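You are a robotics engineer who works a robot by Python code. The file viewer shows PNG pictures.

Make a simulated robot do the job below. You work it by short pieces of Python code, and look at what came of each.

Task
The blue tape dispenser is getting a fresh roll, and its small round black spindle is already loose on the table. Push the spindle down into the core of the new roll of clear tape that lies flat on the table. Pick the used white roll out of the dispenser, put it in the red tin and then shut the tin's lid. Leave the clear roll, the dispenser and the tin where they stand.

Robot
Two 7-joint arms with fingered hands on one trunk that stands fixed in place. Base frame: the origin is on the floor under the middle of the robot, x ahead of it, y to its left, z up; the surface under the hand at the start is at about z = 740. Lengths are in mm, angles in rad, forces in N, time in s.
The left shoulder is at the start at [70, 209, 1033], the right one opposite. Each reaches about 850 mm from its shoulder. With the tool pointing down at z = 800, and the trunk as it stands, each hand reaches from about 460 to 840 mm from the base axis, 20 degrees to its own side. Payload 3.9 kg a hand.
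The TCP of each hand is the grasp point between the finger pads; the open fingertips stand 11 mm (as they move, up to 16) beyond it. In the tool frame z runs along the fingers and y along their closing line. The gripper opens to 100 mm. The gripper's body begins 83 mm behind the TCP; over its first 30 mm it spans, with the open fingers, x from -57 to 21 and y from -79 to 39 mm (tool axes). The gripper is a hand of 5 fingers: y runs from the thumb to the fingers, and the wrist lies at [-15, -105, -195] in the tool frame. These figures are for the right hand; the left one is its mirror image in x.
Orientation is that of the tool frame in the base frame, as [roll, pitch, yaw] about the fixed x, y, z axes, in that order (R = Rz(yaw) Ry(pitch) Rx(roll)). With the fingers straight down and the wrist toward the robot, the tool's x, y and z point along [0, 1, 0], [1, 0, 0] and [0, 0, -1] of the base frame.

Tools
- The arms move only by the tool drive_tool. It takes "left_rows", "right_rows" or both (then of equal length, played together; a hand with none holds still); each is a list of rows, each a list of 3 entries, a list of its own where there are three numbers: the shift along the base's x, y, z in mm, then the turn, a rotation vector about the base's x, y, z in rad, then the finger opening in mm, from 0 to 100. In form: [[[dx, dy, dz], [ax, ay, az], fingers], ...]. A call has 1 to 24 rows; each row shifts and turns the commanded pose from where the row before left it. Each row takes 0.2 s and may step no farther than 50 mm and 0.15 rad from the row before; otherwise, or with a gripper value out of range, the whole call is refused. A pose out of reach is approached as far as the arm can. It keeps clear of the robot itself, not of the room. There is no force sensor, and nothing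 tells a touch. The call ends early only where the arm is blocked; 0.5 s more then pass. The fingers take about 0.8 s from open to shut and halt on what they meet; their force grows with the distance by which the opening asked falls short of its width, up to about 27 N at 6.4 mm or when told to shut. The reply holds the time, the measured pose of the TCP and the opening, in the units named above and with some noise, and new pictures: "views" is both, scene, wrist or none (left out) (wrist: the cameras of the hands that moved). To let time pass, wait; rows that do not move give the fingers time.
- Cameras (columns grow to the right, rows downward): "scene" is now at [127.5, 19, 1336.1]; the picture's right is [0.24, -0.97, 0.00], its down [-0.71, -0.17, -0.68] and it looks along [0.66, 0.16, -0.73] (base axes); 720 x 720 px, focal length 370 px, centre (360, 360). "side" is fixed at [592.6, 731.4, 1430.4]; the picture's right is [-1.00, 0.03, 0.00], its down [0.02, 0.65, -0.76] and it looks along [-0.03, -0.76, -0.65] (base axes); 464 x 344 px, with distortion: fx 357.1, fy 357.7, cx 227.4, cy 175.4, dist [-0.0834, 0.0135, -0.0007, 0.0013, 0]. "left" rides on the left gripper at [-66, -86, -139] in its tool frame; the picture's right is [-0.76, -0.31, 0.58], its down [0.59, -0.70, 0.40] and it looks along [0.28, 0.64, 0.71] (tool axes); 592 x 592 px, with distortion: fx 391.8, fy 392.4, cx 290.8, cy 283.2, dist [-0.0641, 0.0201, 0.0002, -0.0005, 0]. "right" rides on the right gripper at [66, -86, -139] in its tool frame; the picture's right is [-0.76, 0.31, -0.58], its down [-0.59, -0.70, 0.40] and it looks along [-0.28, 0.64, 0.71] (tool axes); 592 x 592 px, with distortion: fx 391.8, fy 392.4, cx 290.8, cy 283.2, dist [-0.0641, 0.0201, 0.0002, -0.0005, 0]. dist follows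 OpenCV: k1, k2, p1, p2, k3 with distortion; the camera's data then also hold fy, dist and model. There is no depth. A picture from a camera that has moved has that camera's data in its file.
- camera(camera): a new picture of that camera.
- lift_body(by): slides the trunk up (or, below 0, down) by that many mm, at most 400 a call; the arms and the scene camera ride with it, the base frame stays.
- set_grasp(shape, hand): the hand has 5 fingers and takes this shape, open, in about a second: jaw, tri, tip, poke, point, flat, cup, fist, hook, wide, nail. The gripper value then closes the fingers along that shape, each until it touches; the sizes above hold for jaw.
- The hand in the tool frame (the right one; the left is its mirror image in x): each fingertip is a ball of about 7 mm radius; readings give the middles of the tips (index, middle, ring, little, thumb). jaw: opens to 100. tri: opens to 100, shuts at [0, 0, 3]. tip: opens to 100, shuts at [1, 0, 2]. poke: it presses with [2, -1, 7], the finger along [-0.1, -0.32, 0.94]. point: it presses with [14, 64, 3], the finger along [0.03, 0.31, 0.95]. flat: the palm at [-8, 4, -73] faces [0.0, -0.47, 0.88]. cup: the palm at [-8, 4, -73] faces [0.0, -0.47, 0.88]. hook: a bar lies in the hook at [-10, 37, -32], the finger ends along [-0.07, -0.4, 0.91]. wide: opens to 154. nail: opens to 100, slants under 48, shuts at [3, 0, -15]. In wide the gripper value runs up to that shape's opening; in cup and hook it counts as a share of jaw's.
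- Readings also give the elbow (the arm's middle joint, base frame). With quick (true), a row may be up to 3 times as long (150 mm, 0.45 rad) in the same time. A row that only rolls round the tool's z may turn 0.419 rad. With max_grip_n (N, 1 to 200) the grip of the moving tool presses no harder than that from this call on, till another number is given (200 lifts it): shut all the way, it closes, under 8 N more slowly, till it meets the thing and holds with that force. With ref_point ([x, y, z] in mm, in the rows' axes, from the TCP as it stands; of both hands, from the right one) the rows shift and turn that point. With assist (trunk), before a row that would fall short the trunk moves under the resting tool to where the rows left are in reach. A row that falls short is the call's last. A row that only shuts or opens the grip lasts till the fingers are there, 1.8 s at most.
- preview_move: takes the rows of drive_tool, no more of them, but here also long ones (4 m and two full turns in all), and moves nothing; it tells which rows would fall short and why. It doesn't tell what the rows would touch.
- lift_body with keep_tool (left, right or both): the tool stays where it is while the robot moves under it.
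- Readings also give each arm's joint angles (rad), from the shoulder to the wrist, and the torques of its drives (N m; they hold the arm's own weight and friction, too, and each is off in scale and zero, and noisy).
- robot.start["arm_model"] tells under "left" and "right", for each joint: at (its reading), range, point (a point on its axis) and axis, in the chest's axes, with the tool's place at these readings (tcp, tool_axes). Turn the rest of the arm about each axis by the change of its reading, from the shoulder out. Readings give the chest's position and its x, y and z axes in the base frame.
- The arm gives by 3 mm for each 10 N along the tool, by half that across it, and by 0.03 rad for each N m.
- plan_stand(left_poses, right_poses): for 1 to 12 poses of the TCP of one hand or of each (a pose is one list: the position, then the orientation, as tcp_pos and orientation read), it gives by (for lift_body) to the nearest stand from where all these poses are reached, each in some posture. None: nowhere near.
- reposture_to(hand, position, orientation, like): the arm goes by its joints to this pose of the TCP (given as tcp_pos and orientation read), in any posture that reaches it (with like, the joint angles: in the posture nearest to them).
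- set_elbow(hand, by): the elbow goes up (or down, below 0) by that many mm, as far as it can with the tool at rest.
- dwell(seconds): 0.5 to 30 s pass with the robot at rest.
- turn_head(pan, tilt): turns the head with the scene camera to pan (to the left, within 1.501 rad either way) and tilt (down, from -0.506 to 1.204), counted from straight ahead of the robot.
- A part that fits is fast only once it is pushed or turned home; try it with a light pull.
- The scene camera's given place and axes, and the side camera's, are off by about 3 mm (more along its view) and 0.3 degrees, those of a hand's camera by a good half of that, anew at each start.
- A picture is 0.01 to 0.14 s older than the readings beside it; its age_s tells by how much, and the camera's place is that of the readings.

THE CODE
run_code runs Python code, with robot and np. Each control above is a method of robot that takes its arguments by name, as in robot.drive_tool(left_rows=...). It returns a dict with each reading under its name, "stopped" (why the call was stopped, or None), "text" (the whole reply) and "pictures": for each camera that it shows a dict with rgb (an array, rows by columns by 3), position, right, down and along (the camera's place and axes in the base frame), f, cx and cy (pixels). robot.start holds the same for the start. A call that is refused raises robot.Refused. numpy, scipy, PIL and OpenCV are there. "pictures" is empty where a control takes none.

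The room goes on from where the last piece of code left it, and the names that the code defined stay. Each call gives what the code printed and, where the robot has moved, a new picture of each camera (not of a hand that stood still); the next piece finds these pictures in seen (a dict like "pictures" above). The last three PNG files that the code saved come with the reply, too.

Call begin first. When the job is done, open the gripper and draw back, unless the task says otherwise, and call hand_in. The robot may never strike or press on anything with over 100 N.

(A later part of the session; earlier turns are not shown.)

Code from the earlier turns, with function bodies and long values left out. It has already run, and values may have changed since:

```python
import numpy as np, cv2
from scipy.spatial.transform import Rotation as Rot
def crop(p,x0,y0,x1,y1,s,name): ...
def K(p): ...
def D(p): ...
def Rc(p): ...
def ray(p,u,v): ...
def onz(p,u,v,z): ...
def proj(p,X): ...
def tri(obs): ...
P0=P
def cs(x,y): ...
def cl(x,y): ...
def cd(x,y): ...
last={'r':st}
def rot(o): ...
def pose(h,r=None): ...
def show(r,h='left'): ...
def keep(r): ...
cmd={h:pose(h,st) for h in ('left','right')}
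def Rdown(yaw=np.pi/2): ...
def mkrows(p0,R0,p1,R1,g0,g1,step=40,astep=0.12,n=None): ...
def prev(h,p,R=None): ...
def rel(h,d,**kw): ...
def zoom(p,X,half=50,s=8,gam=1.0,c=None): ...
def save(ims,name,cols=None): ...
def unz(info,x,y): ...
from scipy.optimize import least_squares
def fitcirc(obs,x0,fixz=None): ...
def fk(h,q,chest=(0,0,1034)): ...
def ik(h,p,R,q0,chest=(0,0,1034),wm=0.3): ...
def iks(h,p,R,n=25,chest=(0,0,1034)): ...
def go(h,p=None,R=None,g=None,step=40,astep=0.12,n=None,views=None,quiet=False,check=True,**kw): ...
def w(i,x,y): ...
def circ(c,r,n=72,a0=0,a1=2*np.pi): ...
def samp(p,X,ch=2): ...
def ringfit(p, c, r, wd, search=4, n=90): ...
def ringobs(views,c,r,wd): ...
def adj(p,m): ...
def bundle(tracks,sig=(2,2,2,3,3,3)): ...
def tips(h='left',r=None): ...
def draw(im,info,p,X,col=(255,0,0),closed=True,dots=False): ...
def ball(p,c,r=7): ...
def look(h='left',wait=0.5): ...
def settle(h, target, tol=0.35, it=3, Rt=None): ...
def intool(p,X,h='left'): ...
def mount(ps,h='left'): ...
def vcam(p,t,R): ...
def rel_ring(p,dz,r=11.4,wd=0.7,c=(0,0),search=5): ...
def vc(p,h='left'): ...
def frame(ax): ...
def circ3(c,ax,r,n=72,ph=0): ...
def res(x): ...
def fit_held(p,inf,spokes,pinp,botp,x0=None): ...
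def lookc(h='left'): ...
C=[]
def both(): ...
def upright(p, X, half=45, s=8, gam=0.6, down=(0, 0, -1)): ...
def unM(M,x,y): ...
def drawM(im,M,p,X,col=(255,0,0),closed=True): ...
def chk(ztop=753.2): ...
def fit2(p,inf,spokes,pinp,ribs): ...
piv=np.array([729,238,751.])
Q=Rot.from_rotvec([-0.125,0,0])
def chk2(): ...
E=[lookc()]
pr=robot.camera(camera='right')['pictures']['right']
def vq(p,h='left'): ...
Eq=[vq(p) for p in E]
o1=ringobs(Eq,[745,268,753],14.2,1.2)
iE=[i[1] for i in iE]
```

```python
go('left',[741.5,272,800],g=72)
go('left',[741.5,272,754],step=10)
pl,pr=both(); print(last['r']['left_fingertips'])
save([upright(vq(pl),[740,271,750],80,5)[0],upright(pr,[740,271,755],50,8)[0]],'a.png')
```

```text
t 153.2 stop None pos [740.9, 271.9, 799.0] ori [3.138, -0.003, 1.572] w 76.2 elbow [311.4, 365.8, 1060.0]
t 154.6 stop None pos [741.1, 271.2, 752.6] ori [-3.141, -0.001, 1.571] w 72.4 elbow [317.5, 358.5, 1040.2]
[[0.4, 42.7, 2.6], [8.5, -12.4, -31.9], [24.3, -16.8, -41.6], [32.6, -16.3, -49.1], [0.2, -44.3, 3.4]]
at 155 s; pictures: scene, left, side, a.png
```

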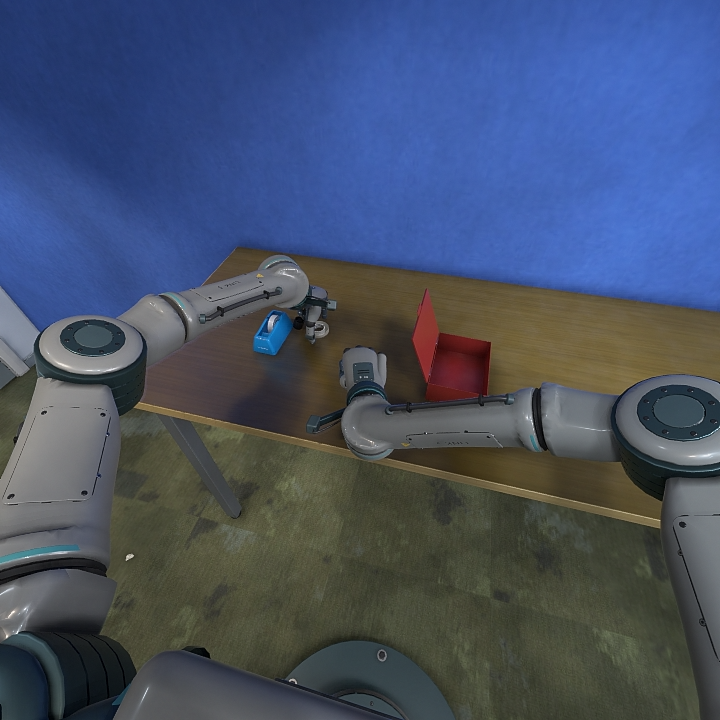

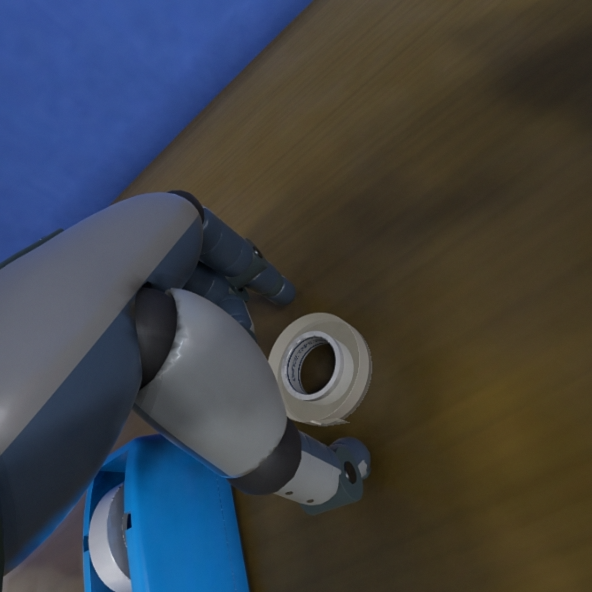

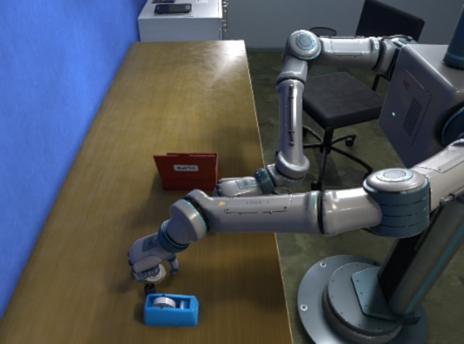

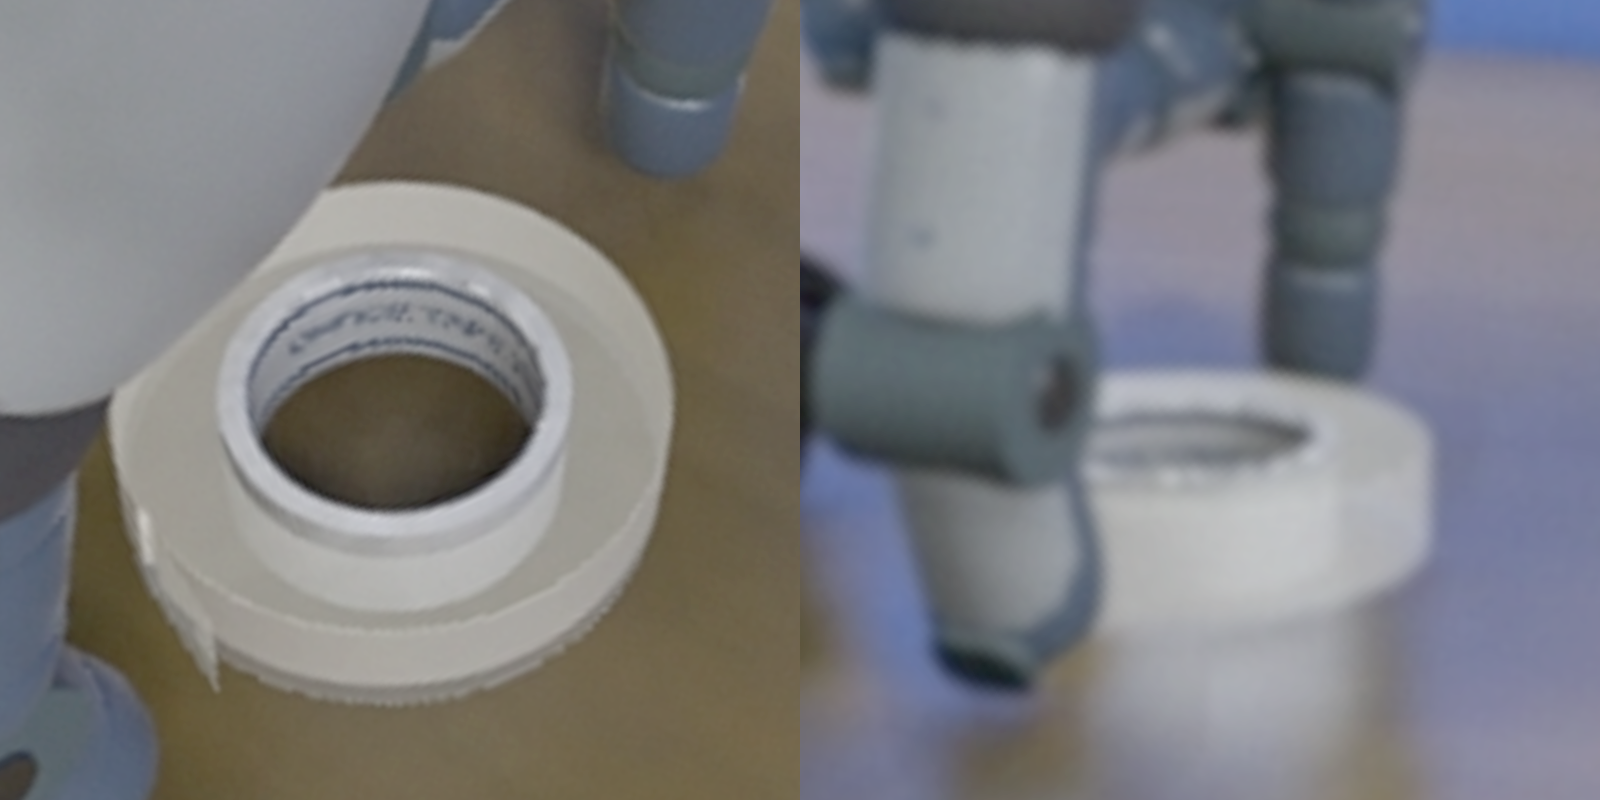

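```python
go('left',g=0,n=1,max_grip_n=4); pl=lookc(); wd=last['r']['left_width']; print(wd,last['r']['left_fingertips'][::4])
X,s=ringfit(vq(pl),[740.5,271.3,752.6],14.2,1.2,search=6); print(X,s)
if 40<wd<56:
    rel('left',[0,0,1.5],n=2)
    Q=Rot.from_rotvec([0,0,-0.17]); off=cmd['left'][0]-X; 
    go('left',np.array([731.5,231,752.6])+Q.apply(off),Q*cmd['left'][1],step=6)
    rel('left',[0,0,-1.5],n=2)
    pl,pr=both()
    save([upright(vq(pl),[731,231,750],80,5)[0],upright(pr,[731,231,755],50,8)[0]],'a.png')
```

```text
t 157.4 stop None pos [741.1, 271.0, 752.9] ori [3.14, -0.001, 1.571] w 40.9 elbow [317.5, 358.5, 1040.2]
41.7 [[0.1, 20.0, 4.2], [0.5, -39.7, 3.4]]
[739.7 274.5 752.6] 15.771594298366374
t 158.6 stop None pos [741.7, 271.3, 754.7] ori [3.14, -0.001, 1.571] w 41.7 elbow [319.4, 357.7, 1041.3]
t 160.7 stop None pos [732.9, 226.5, 755.0] ori [3.14, 0.003, 1.397] w 41.7 elbow [319.1, 355.1, 1039.0]
t 161.2 stop None pos [732.8, 226.8, 753.1] ori [3.14, 0.001, 1.399] w 41.7 elbow [319.1, 355.1, 1039.0]
at 162 s; pictures: scene, left, side, a.png
```

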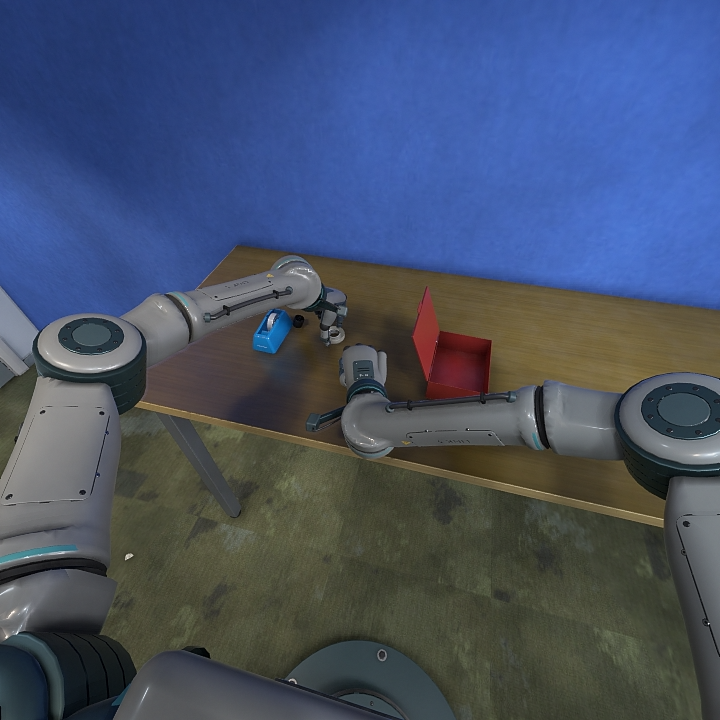

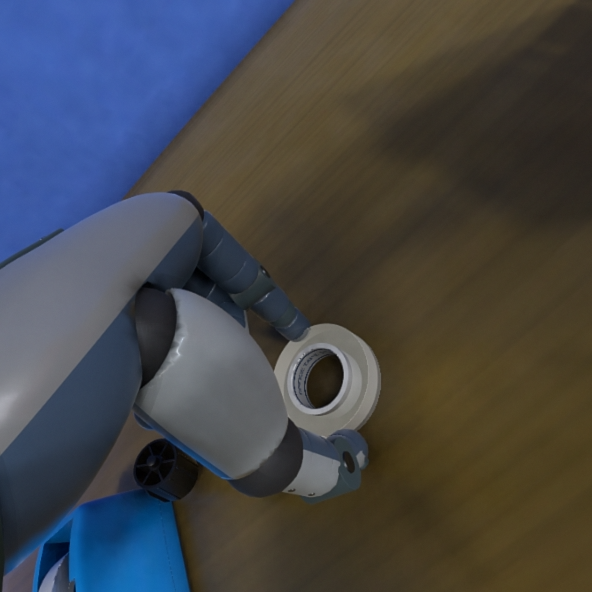

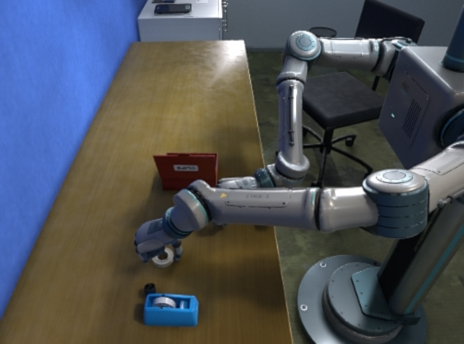

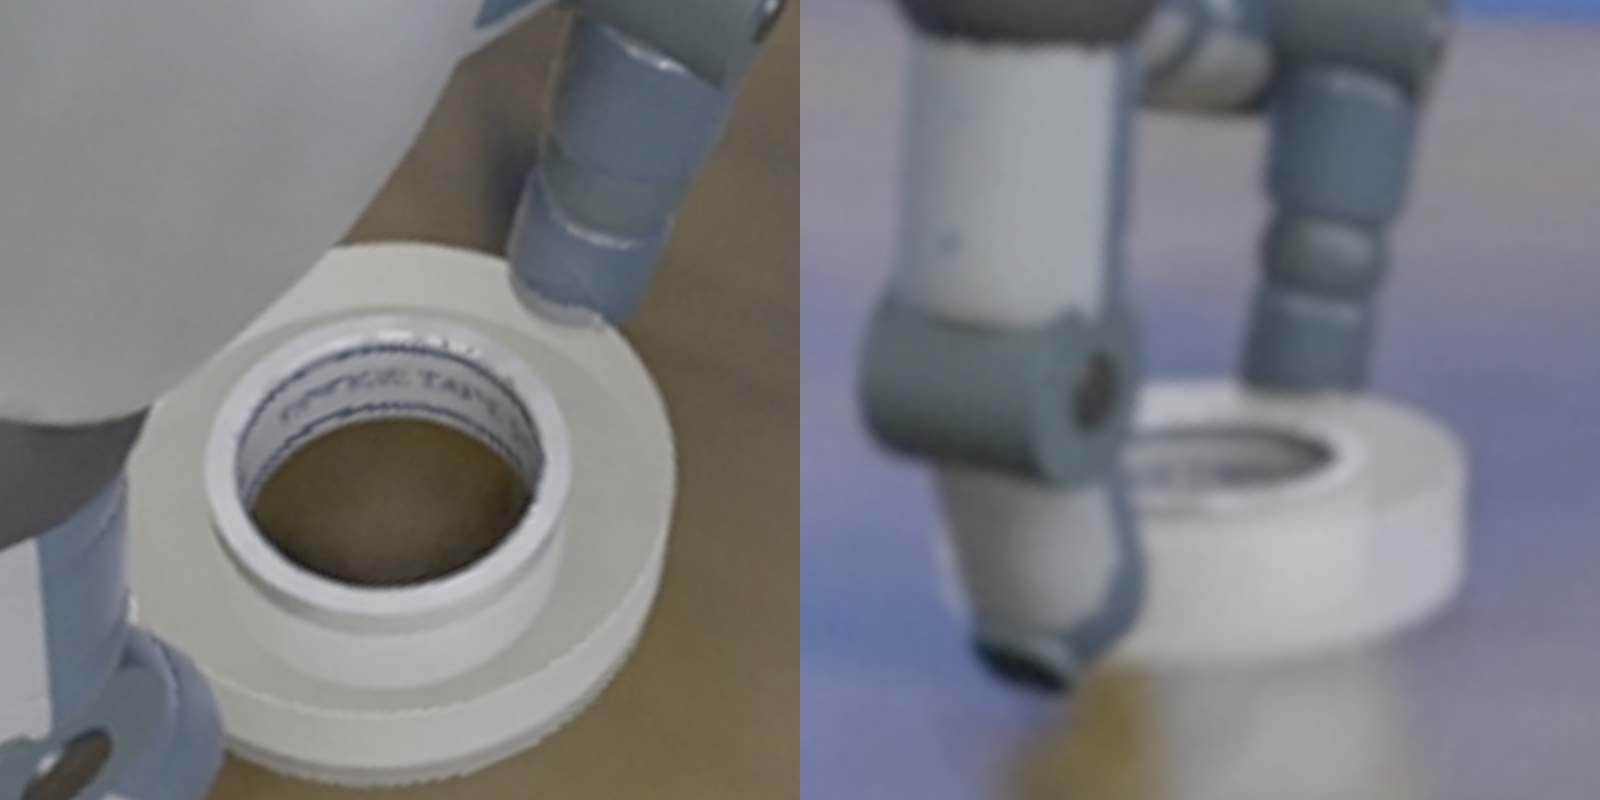

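```python
X,s=ringfit(vq(pl),[723,228,752.6],14.2,1.2,search=8); print(X,s)
d=np.array([731.5,231,752.6])-X; assert s>40 and np.linalg.norm(d)<15
rel('left',[0,0,2],n=2); rel('left',d,n=4); rel('left',[0,0,-1.2],n=2)
go('left',g=80,n=1); keep(robot.dwell(seconds=0.5))
rel('left',[0,0,40],step=10)
go('left',[735,255,815],Rdown()); pl=lookc()
print(ringfit(vq(pl),[731.5,231,752.6],14.2,1.2,search=8))
save([upright(vq(pl),[731,231,750],80,5)[0],upright(vq(C[3]),[731,231,750],80,5)[0]],'a.png')
```

```text
[723.7  227.75 752.6 ] 77.44061796061393
t 162.5 stop None pos [731.9, 227.7, 755.8] ori [3.14, 0.001, 1.399] w 41.7 elbow [319.2, 356.6, 1040.9]
t 163.6 stop None pos [739.5, 230.4, 754.2] ori [3.14, 0.003, 1.399] w 42.3 elbow [324.9, 348.5, 1039.5]
t 164.4 stop None pos [740.8, 230.8, 754.0] ori [3.14, 0.001, 1.399] w 42.3 elbow [324.6, 349.4, 1036.3]
t 166.1 stop None pos [740.8, 230.6, 754.0] ori [3.14, 0.001, 1.399] w 80.6 elbow [324.6, 349.4, 1036.3]
t 167.9 stop None pos [740.3, 230.3, 794.2] ori [3.14, 0.003, 1.399] w 80.6 elbow [320.0, 354.0, 1051.5]
t 168.6 stop None pos [734.4, 254.1, 814.1] ori [3.139, 0.004, 1.567] w 80.6 elbow [313.4, 363.4, 1070.0]
(array([732.1 , 231.65, 752.6 ]), np.float64(80.0))
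at 169 s; pictures: scene, left, side, a.png
```

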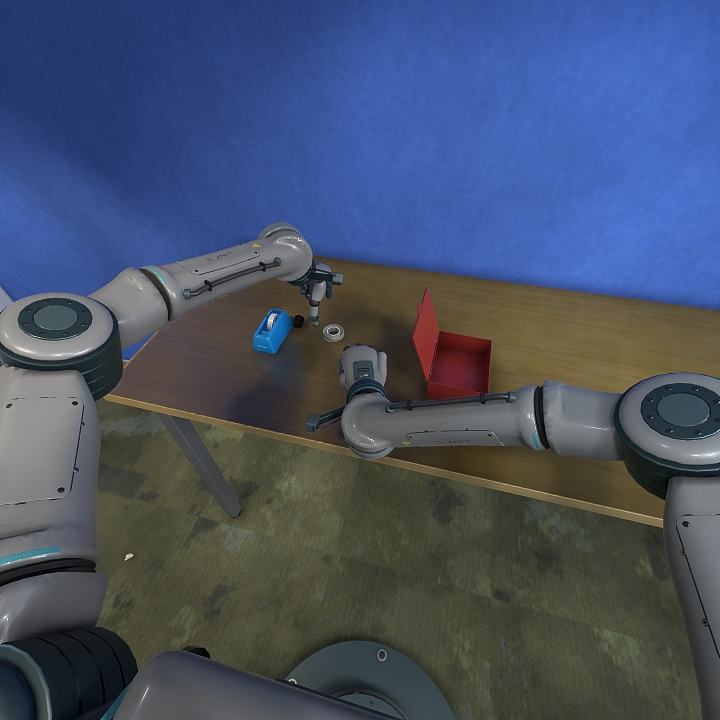

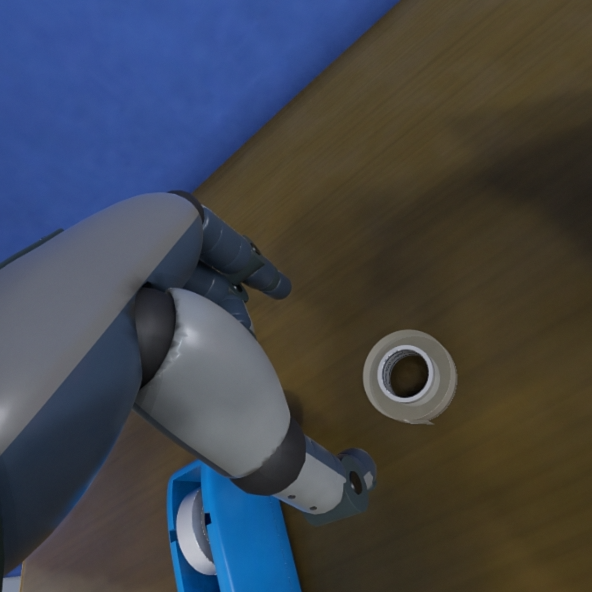

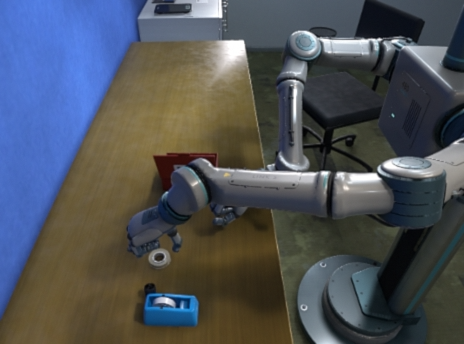

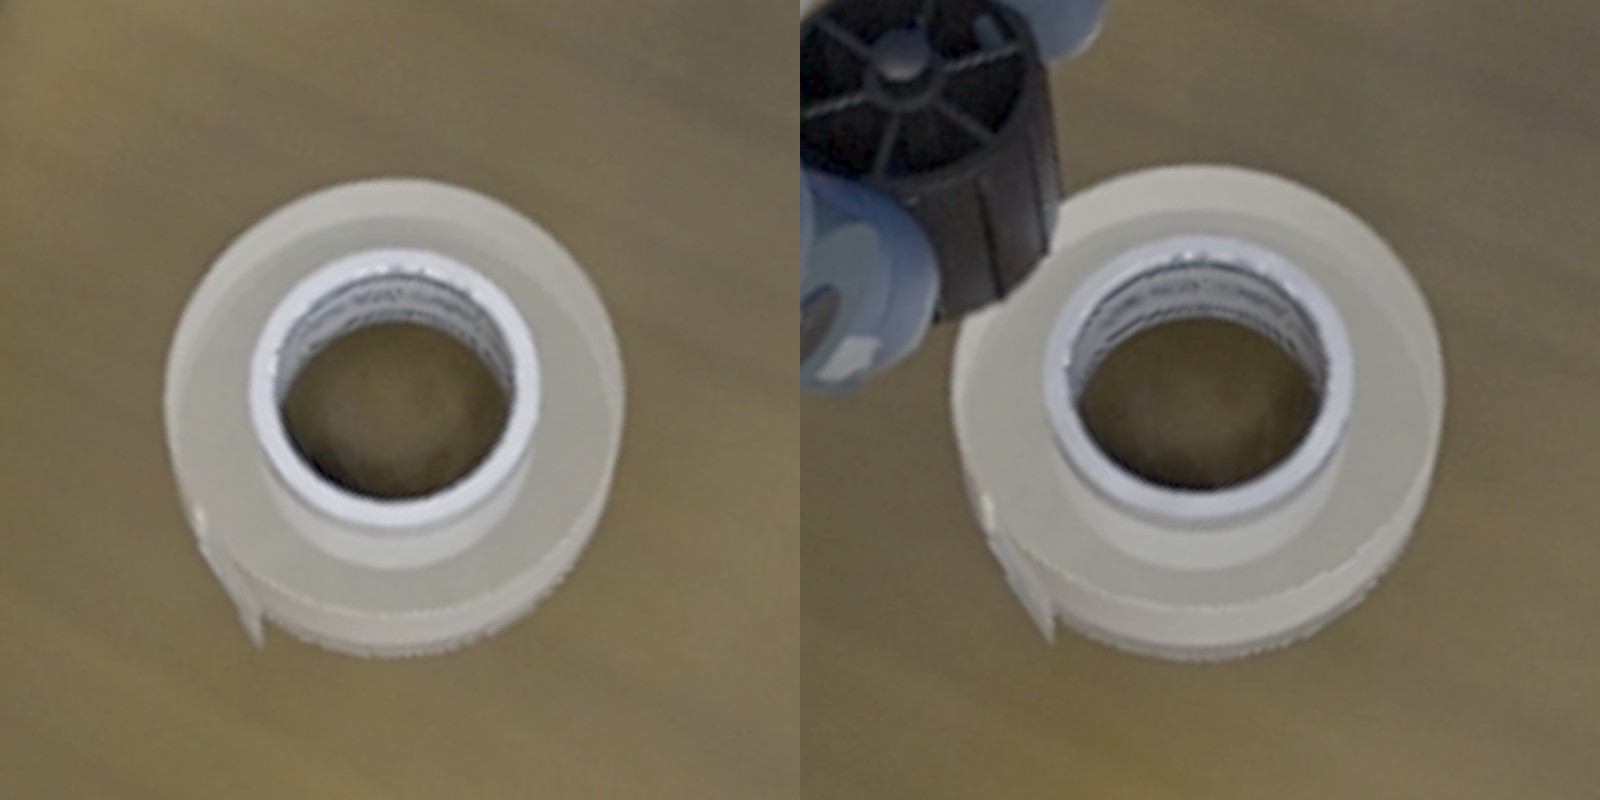

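```python
G=[]
for pp in [[690,320,825],[770,345,830],[750,315,810]]:
    go('left',pp,step=25,g=100); G.append(lookc())
Gq=[vq(p) for p in G]
iG=[zoom(p,[745,321,758],38,7,0.5) for p in Gq]; save([i[0] for i in iG],'a.png'); iG=[i[1] for i in iG]
```

```text
t 170.4 stop None pos [690.6, 318.8, 824.4] ori [3.138, 0.0, 1.571] w 98.6 elbow [263.2, 421.1, 1077.2]
t 172.2 stop None pos [768.9, 343.9, 828.8] ori [3.141, 0.004, 1.573] w 98.7 elbow [327.0, 340.1, 1047.1]
t 173.4 stop None pos [750.2, 314.1, 809.6] ori [3.136, 0.001, 1.573] w 98.7 elbow [313.0, 365.1, 1055.7]
at 174 s; pictures: scene, left, side, a.png
```

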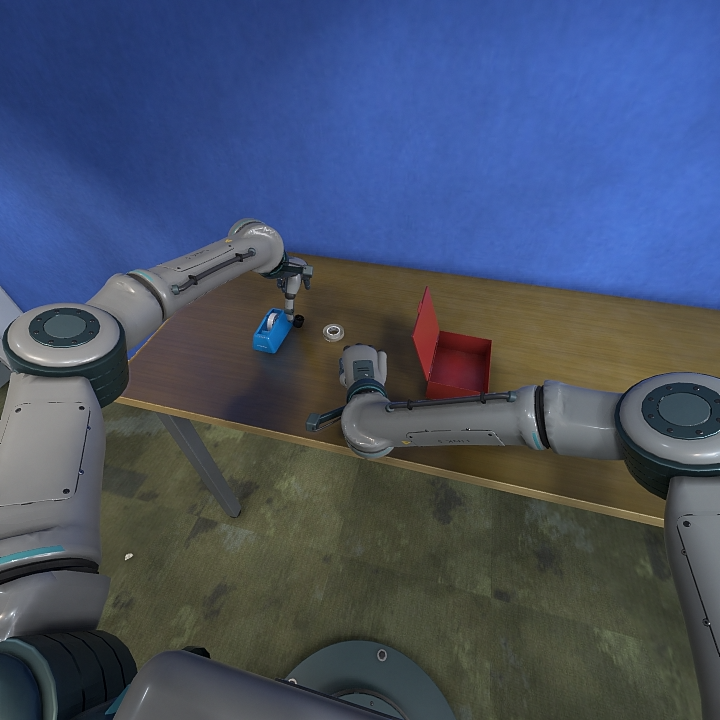

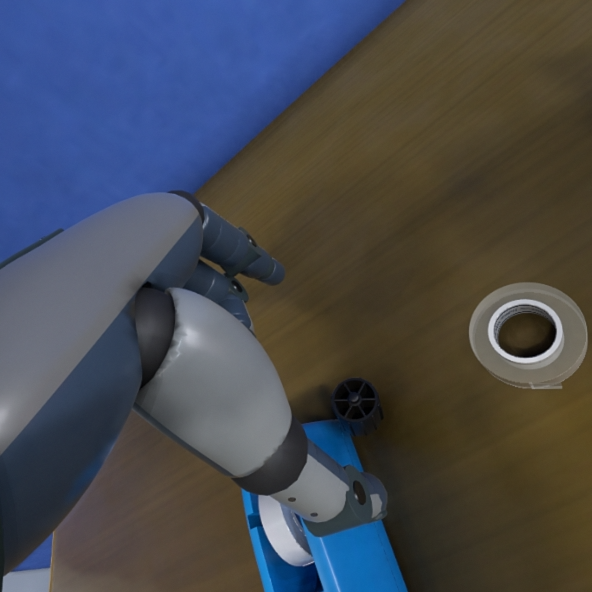

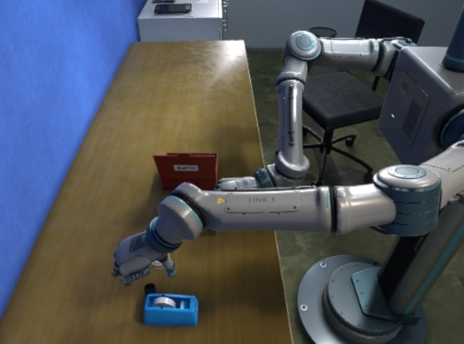

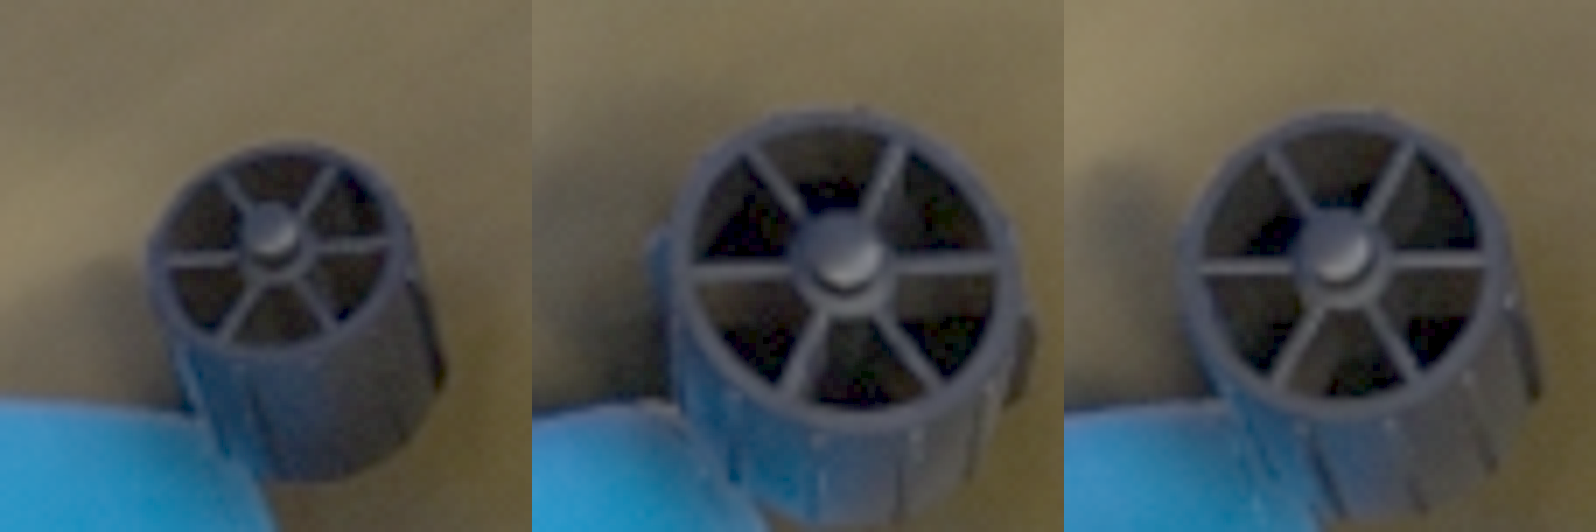

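```python
def fitspin(views,infos,spk,pin,bot,c0):
    n=len(views)
    def res(x):
        c=x[:3];ax=np.array([x[3],x[4],1.]);ax/=np.linalg.norm(ax);o=[(c[2]-764.9)/1.0*0.3,(x[6]-10.21)/0.1*0.3]
        for i,p in enumerate(views):
            d=x[7+3*i:10+3*i];o+=list(d/0.6*0.3)
            o+=list((proj(p,circ3(c+d,ax,x[6],6,x[5])[::-1])-[unz(infos[i],*q) for q in spk[i]]).ravel())
            o+=list(proj(p,c+d+ax*3.19)[0]-unz(infos[i],*pin[i]))
            Bq=proj(p,circ3(c+d-ax*20.62,ax,12.0,720))
            for q in bot[i]: o.append(np.min(np.linalg.norm(Bq-unz(infos[i],*q),axis=1)))
        return np.array(o)
    s=min((least_squares(res,np.r_[c0,0.2,-0.2,ph,10.2,np.zeros(3*n)]) for ph in np.arange(6)*np.pi/3),key=lambda s:s.cost)
    x=s.x;ax=np.array([x[3],x[4],1.]);ax/=np.linalg.norm(ax)
    print(x,s.cost,'tilt',np.degrees(np.arccos(ax[2])),'az',np.degrees(np.arctan2(ax[1],ax[0])));return x[:3],ax
spk=[[(221,175),(336,165),(389,245),(333,335),(220,341),(166,261)],
[(216,152),(367,146),(465,264),(410,391),(254,395),(159,271)],
[(206,151),(347,144),(420,260),(353,380),(211,387),(136,267)]]
SC,SA=fitspin(Gq,iG,spk,[(270,230),(310,252),(277,247)],[[(310,482),(380,460),(425,415)],[(310,526),(390,505)],[(360,512)]],[750,318,765])
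print(SA)
o=ringobs([Gq[0],Gq[2]],[732,231.6,752.6],14.2,1.2)
```

```text
[741.62 317.19 765.3    0.02  -0.43   1.19  10.29  -0.37   0.06  -0.22   0.14  -0.12   0.04   0.23   0.06   0.32] 1.5332630122469155 tilt 23.244290371782522 az -87.24796667712225
[ 0.02 -0.39  0.92]
[731.25 232.6  752.6 ] 80.0
[732.5 232.6 752.6] 80.0
at 174 s; pictures: none, as the robot has not moved
```

```python
go('right',[575,150,778],step=15)
zt=-SA; yt=np.array([1.,0,0]); yt-=zt*(yt@zt); yt/=np.linalg.norm(yt); xt=np.cross(yt,zt)
RG=Rot.from_matrix(np.c_[xt,yt,zt])
PG=SC-SA*2.5+xt*0.7+yt*1.5
go('left',PG+SA*55,RG,g=46,step=15,astep=0.08); B=[lookc()]
go('left',PG+SA*22,step=10); pl,pr=both(); B.append(pl)
print(last['r']['left_fingertips'][::4],last['r']['left_joint angles'])
for p,d in zip(B,(55,22)): print(rel_ring(p,2.5-d,r=11.0))
q=vq(pl);im,M=upright(q,SC,50,8,0.5);drawM(im,M,q,circ3(SC,SA,11.6),(0,255,0));drawM(im,M,q,circ3(SC-SA*20.6,SA,12))
save([im,upright(pr,SC,40,10)[0]],'a.png')
```

```text
t 174.9 stop None pos [575.6, 149.9, 776.2] ori [2.539, -0.002, 1.876] w 0.0 elbow [356.8, -210.3, 1056.7]
t 176.6 stop None pos [745.3, 295.8, 811.8] ori [-3.125, -0.405, 1.569] w 58.1 elbow [328.2, 327.5, 1084.5]
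t 178.4 stop None pos [743.2, 310.4, 782.7] ori [-3.123, -0.404, 1.568] w 49.2 elbow [330.5, 331.9, 1072.4]
[[-1.5, 29.3, 4.0], [0.0, -30.9, 3.4]] [1.815, 0.508, 0.867, 1.019, -1.541, -0.962, 0.871]
(array([ -1.15,   0.65, -52.5 ]), np.float64(16.402430199794182))
(array([ -0.35,   0.4 , -19.5 ]), np.float64(11.825701803462746))
at 179 s; pictures: scene, right, left, side, a.png
```

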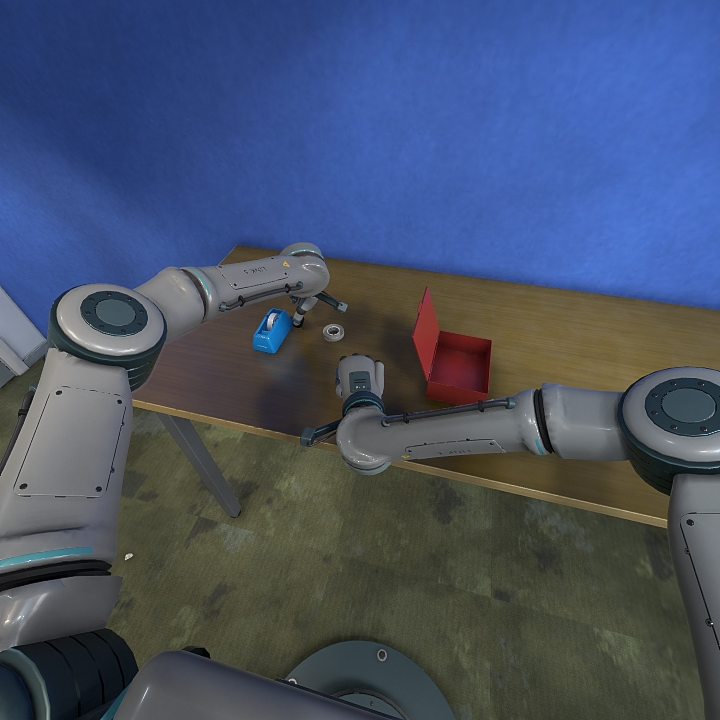

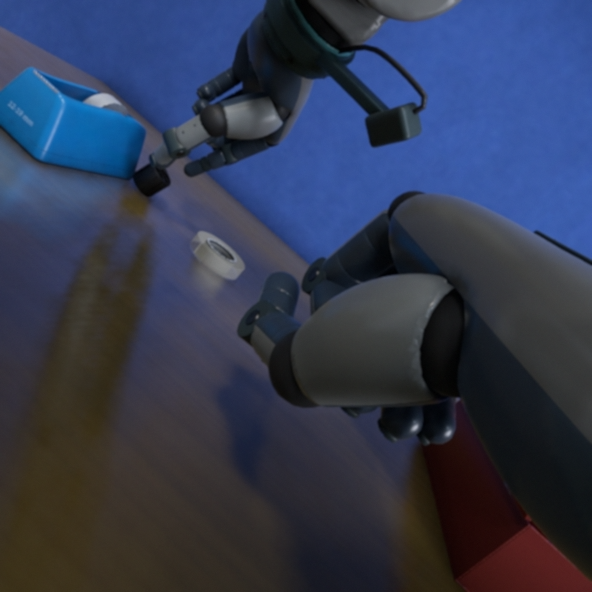

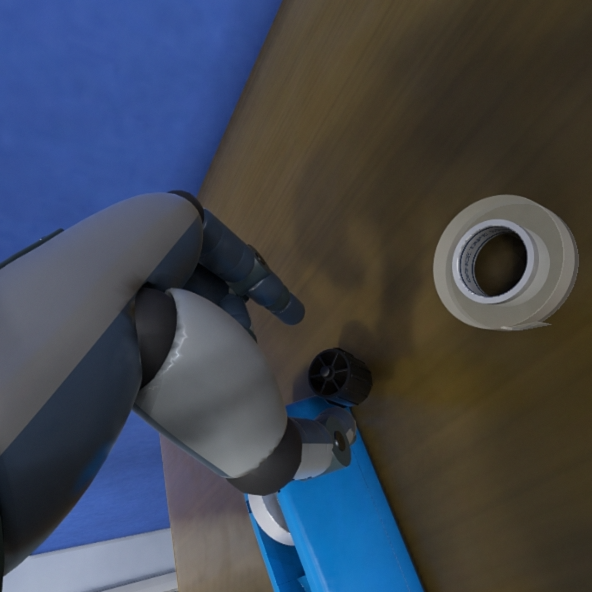

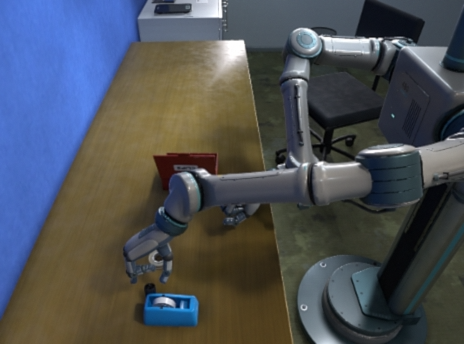

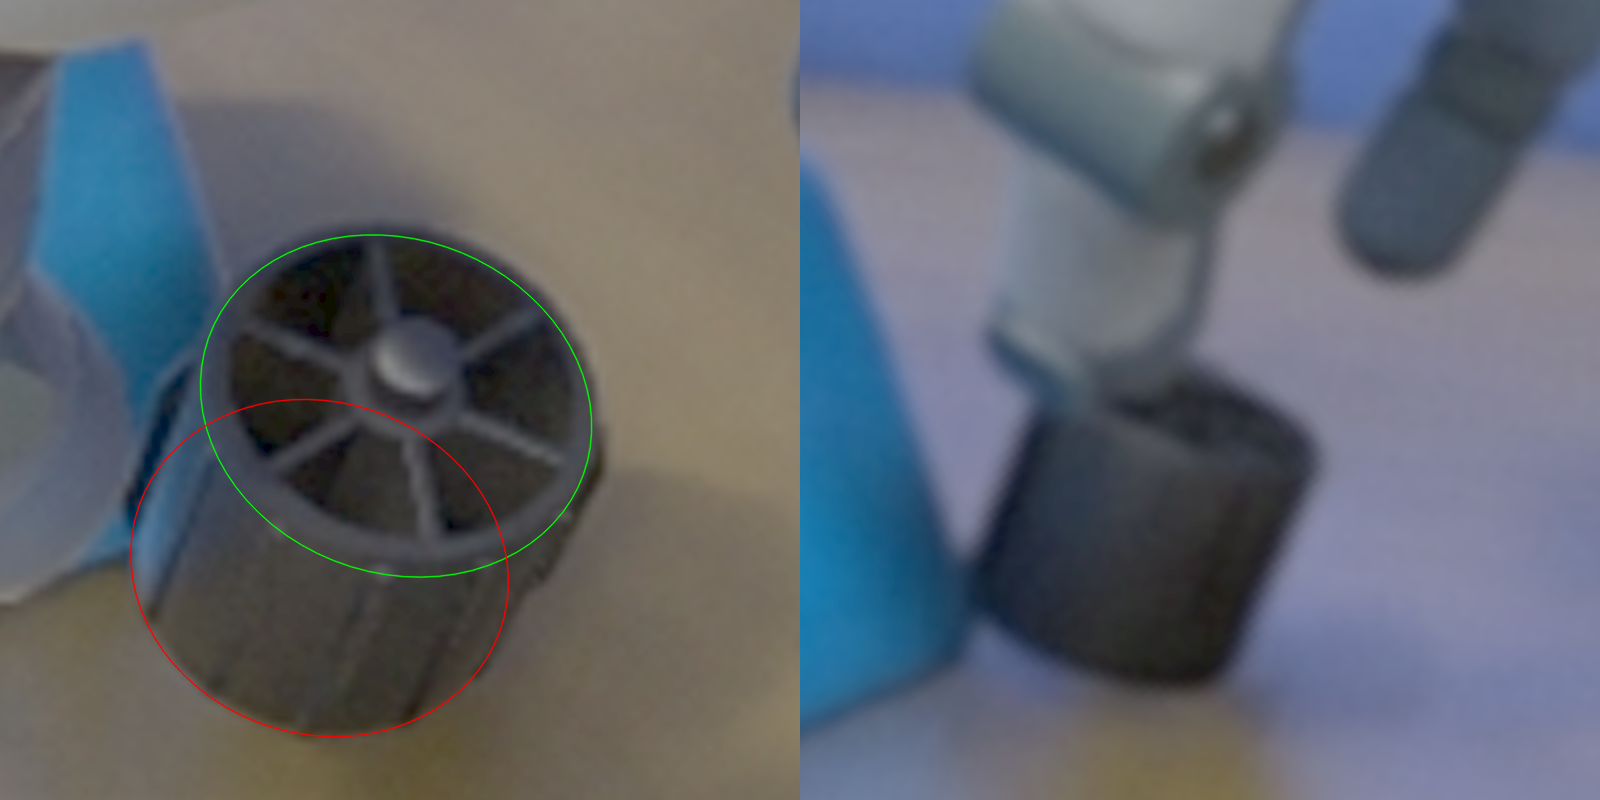

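```python
PG2=PG+xt*0.9+yt*0.7
go('left',PG2,step=5); pl,pr=both()
print(rel_ring(pl,2.5,r=11.0),last['r']['left_fingertips'][::4])
save([zoom(pl,None,50,8,0.5,c=(315,365))[0],upright(pr,SC,40,10,down=-SA)[0]],'a.png')
```

```text
t 180.1 stop None pos [745.2, 318.1, 762.5] ori [-3.123, -0.404, 1.568] w 49.1 elbow [330.2, 328.5, 1063.6]
(array([-1.6, -0.7,  2.5]), np.float64(12.875682986252174)) [[-1.5, 29.3, 4.0], [0.0, -30.9, 3.4]]
at 181 s; pictures: scene, left, side, a.png
```

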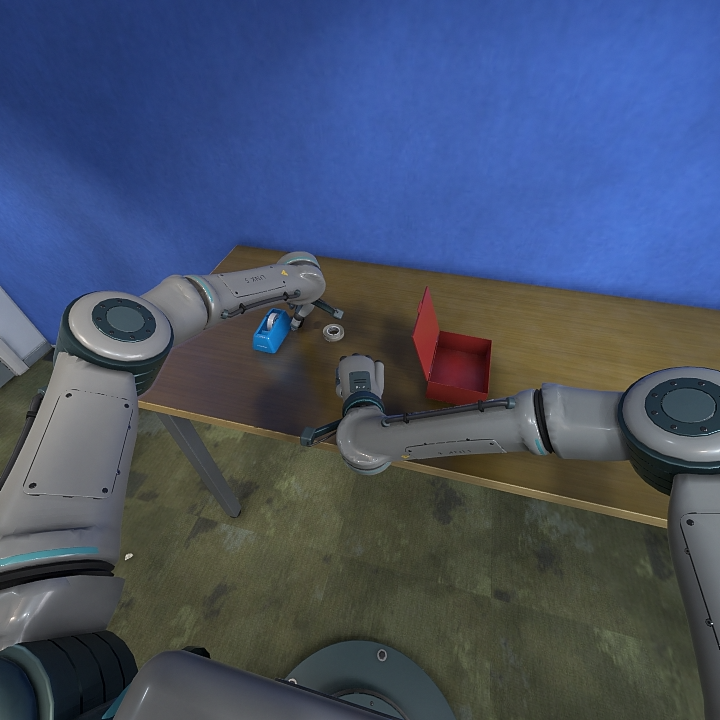

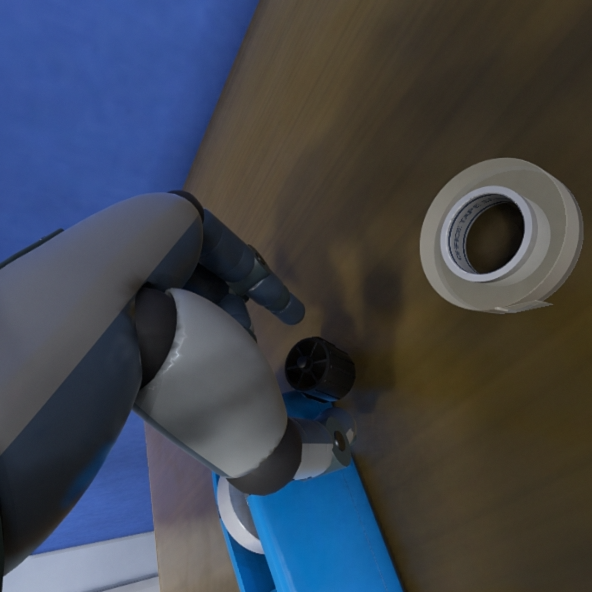

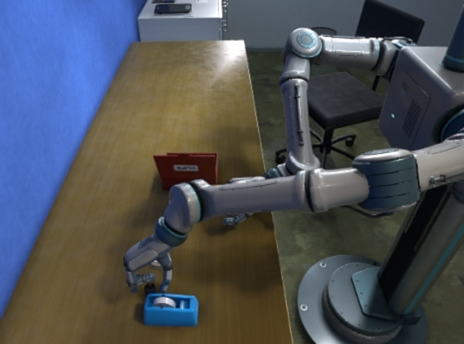

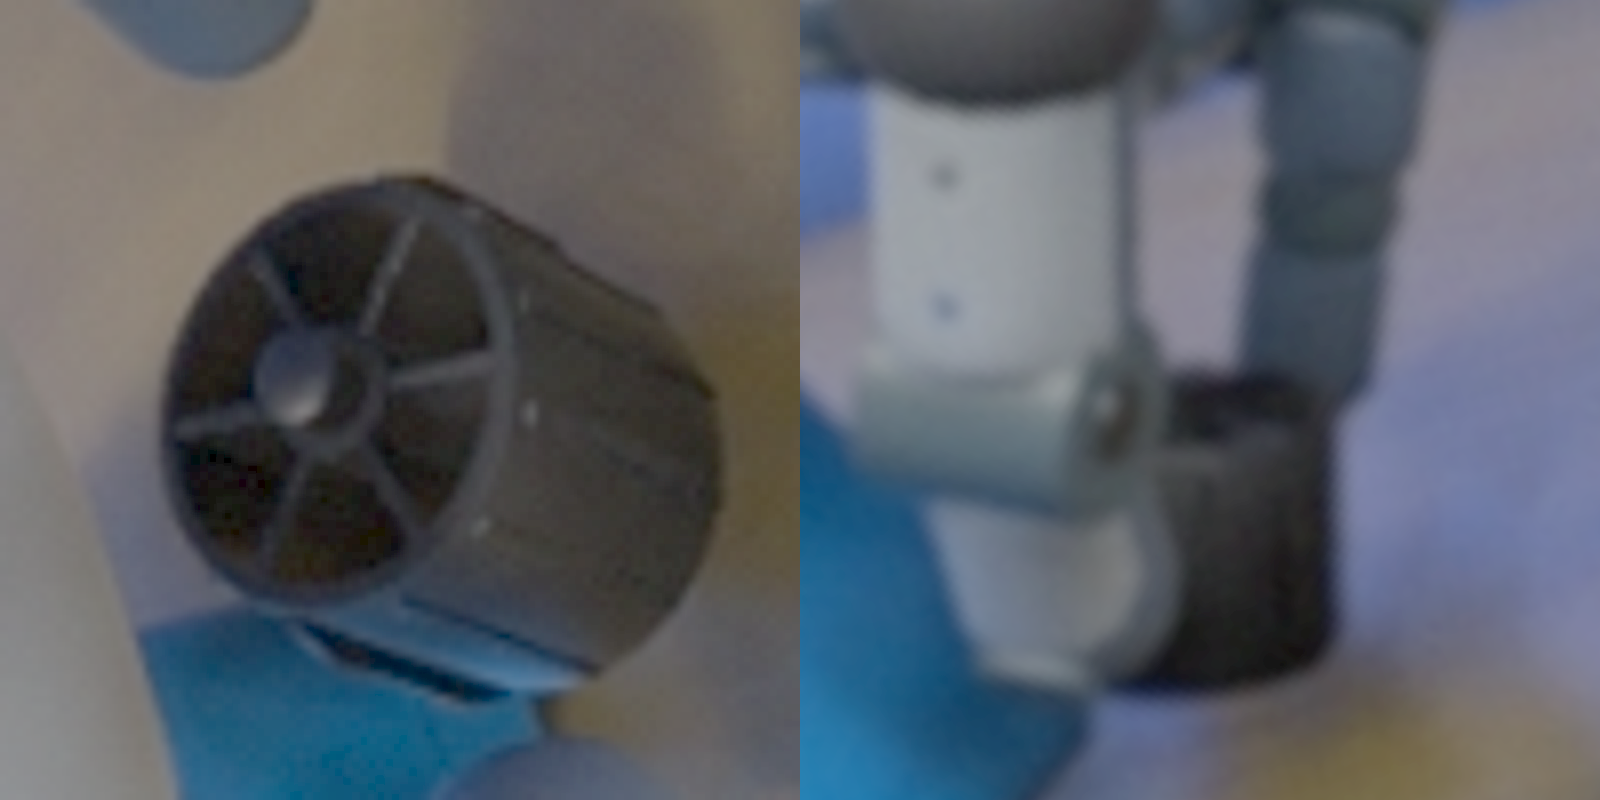

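```python
go('left',g=0,n=1,max_grip_n=5); keep(robot.dwell(seconds=0.7)); pl,pr=both()
print(rel_ring(pl,2.5,r=11.0,c=(-2,-1)),last['r']['left_fingertips'][::4],last['r']['left_width'])
save([zoom(pl,None,50,8,0.5,c=(315,365))[0],upright(pr,SC,40,10,down=-SA)[0]],'a.png')
```

```text
t 182.3 stop None pos [745.2, 317.8, 762.8] ori [-3.123, -0.404, 1.568] w 29.9 elbow [330.2, 328.5, 1063.6]
(array([ 1.85, -0.65,  2.5 ]), np.float64(13.996279800177328)) [[-0.7, 18.2, 2.9], [-0.5, -17.8, 2.1]] 29.1
at 184 s; pictures: scene, left, side, a.png
```

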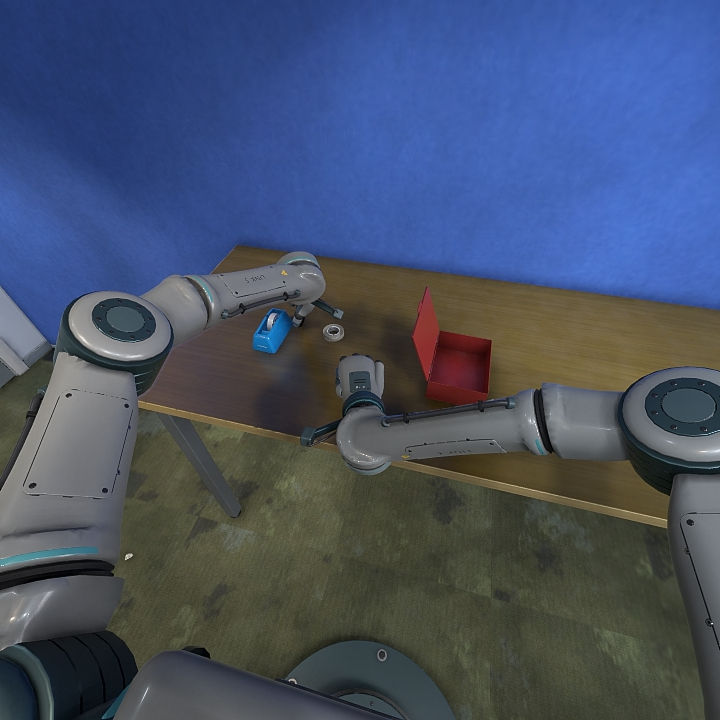

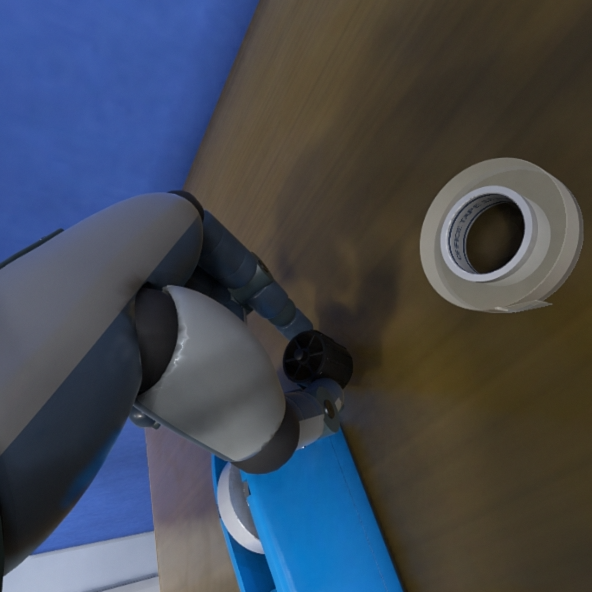

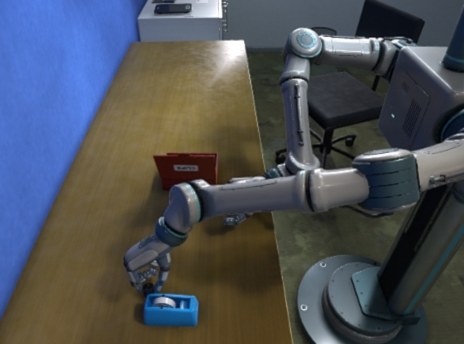

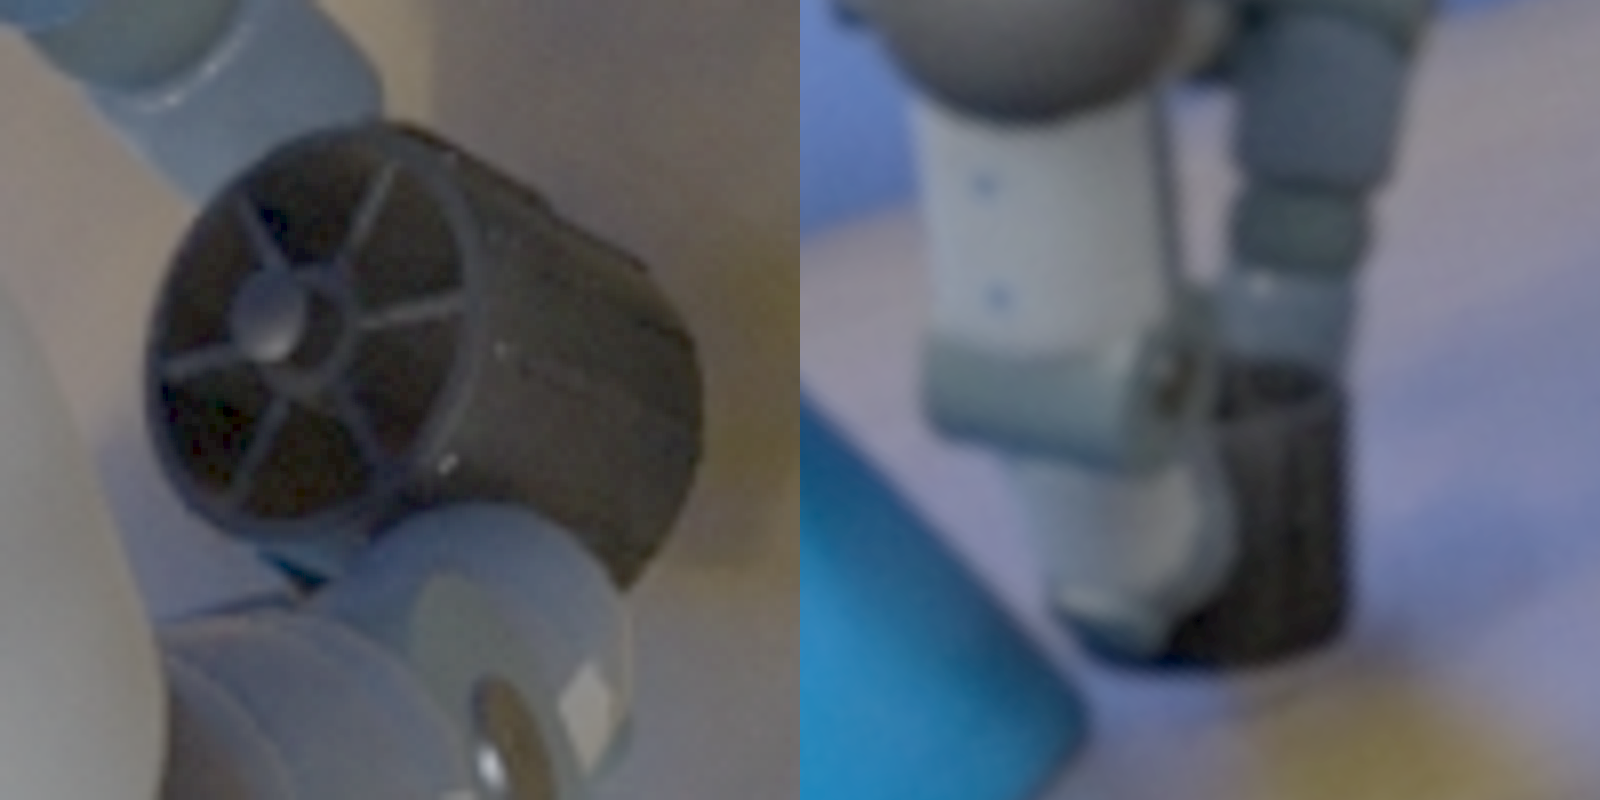

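```python
rel('left',SA*25,step=6); h1=lookc(); print(last['r']['left_fingertips'][::4],last['r']['left_width'])
go('left',[735,262,800],Rdown(),step=10,astep=0.06)
go('right',[600,150,778],step=15)
pl,pr=both(); h2=pl; print(last['r']['left_fingertips'][::4],last['r']['left_width'])
ih=zoom(h2,None,45,10,0.5,c=(315,360)); save([ih[0],upright(pr,[735,262,790],45,10)[0]],'a.png'); ih=ih[1]
```

```text
t 185.0 stop None pos [744.3, 309.3, 787.1] ori [-3.125, -0.404, 1.569] w 29.1 elbow [330.3, 328.4, 1071.1]
[[-0.7, 18.2, 2.9], [-0.5, -17.8, 2.1]] 29.1
t 187.4 stop None pos [734.7, 260.9, 799.7] ori [-3.142, 0.004, 1.571] w 29.1 elbow [310.8, 361.4, 1071.0]
t 188.1 stop None pos [601.2, 150.2, 775.9] ori [2.54, -0.002, 1.874] w 0.0 elbow [359.1, -207.7, 1051.0]
[[-0.7, 18.2, 2.9], [-0.5, -17.8, 2.1]] 29.1
at 189 s; pictures: scene, right, left, side, a.png
```

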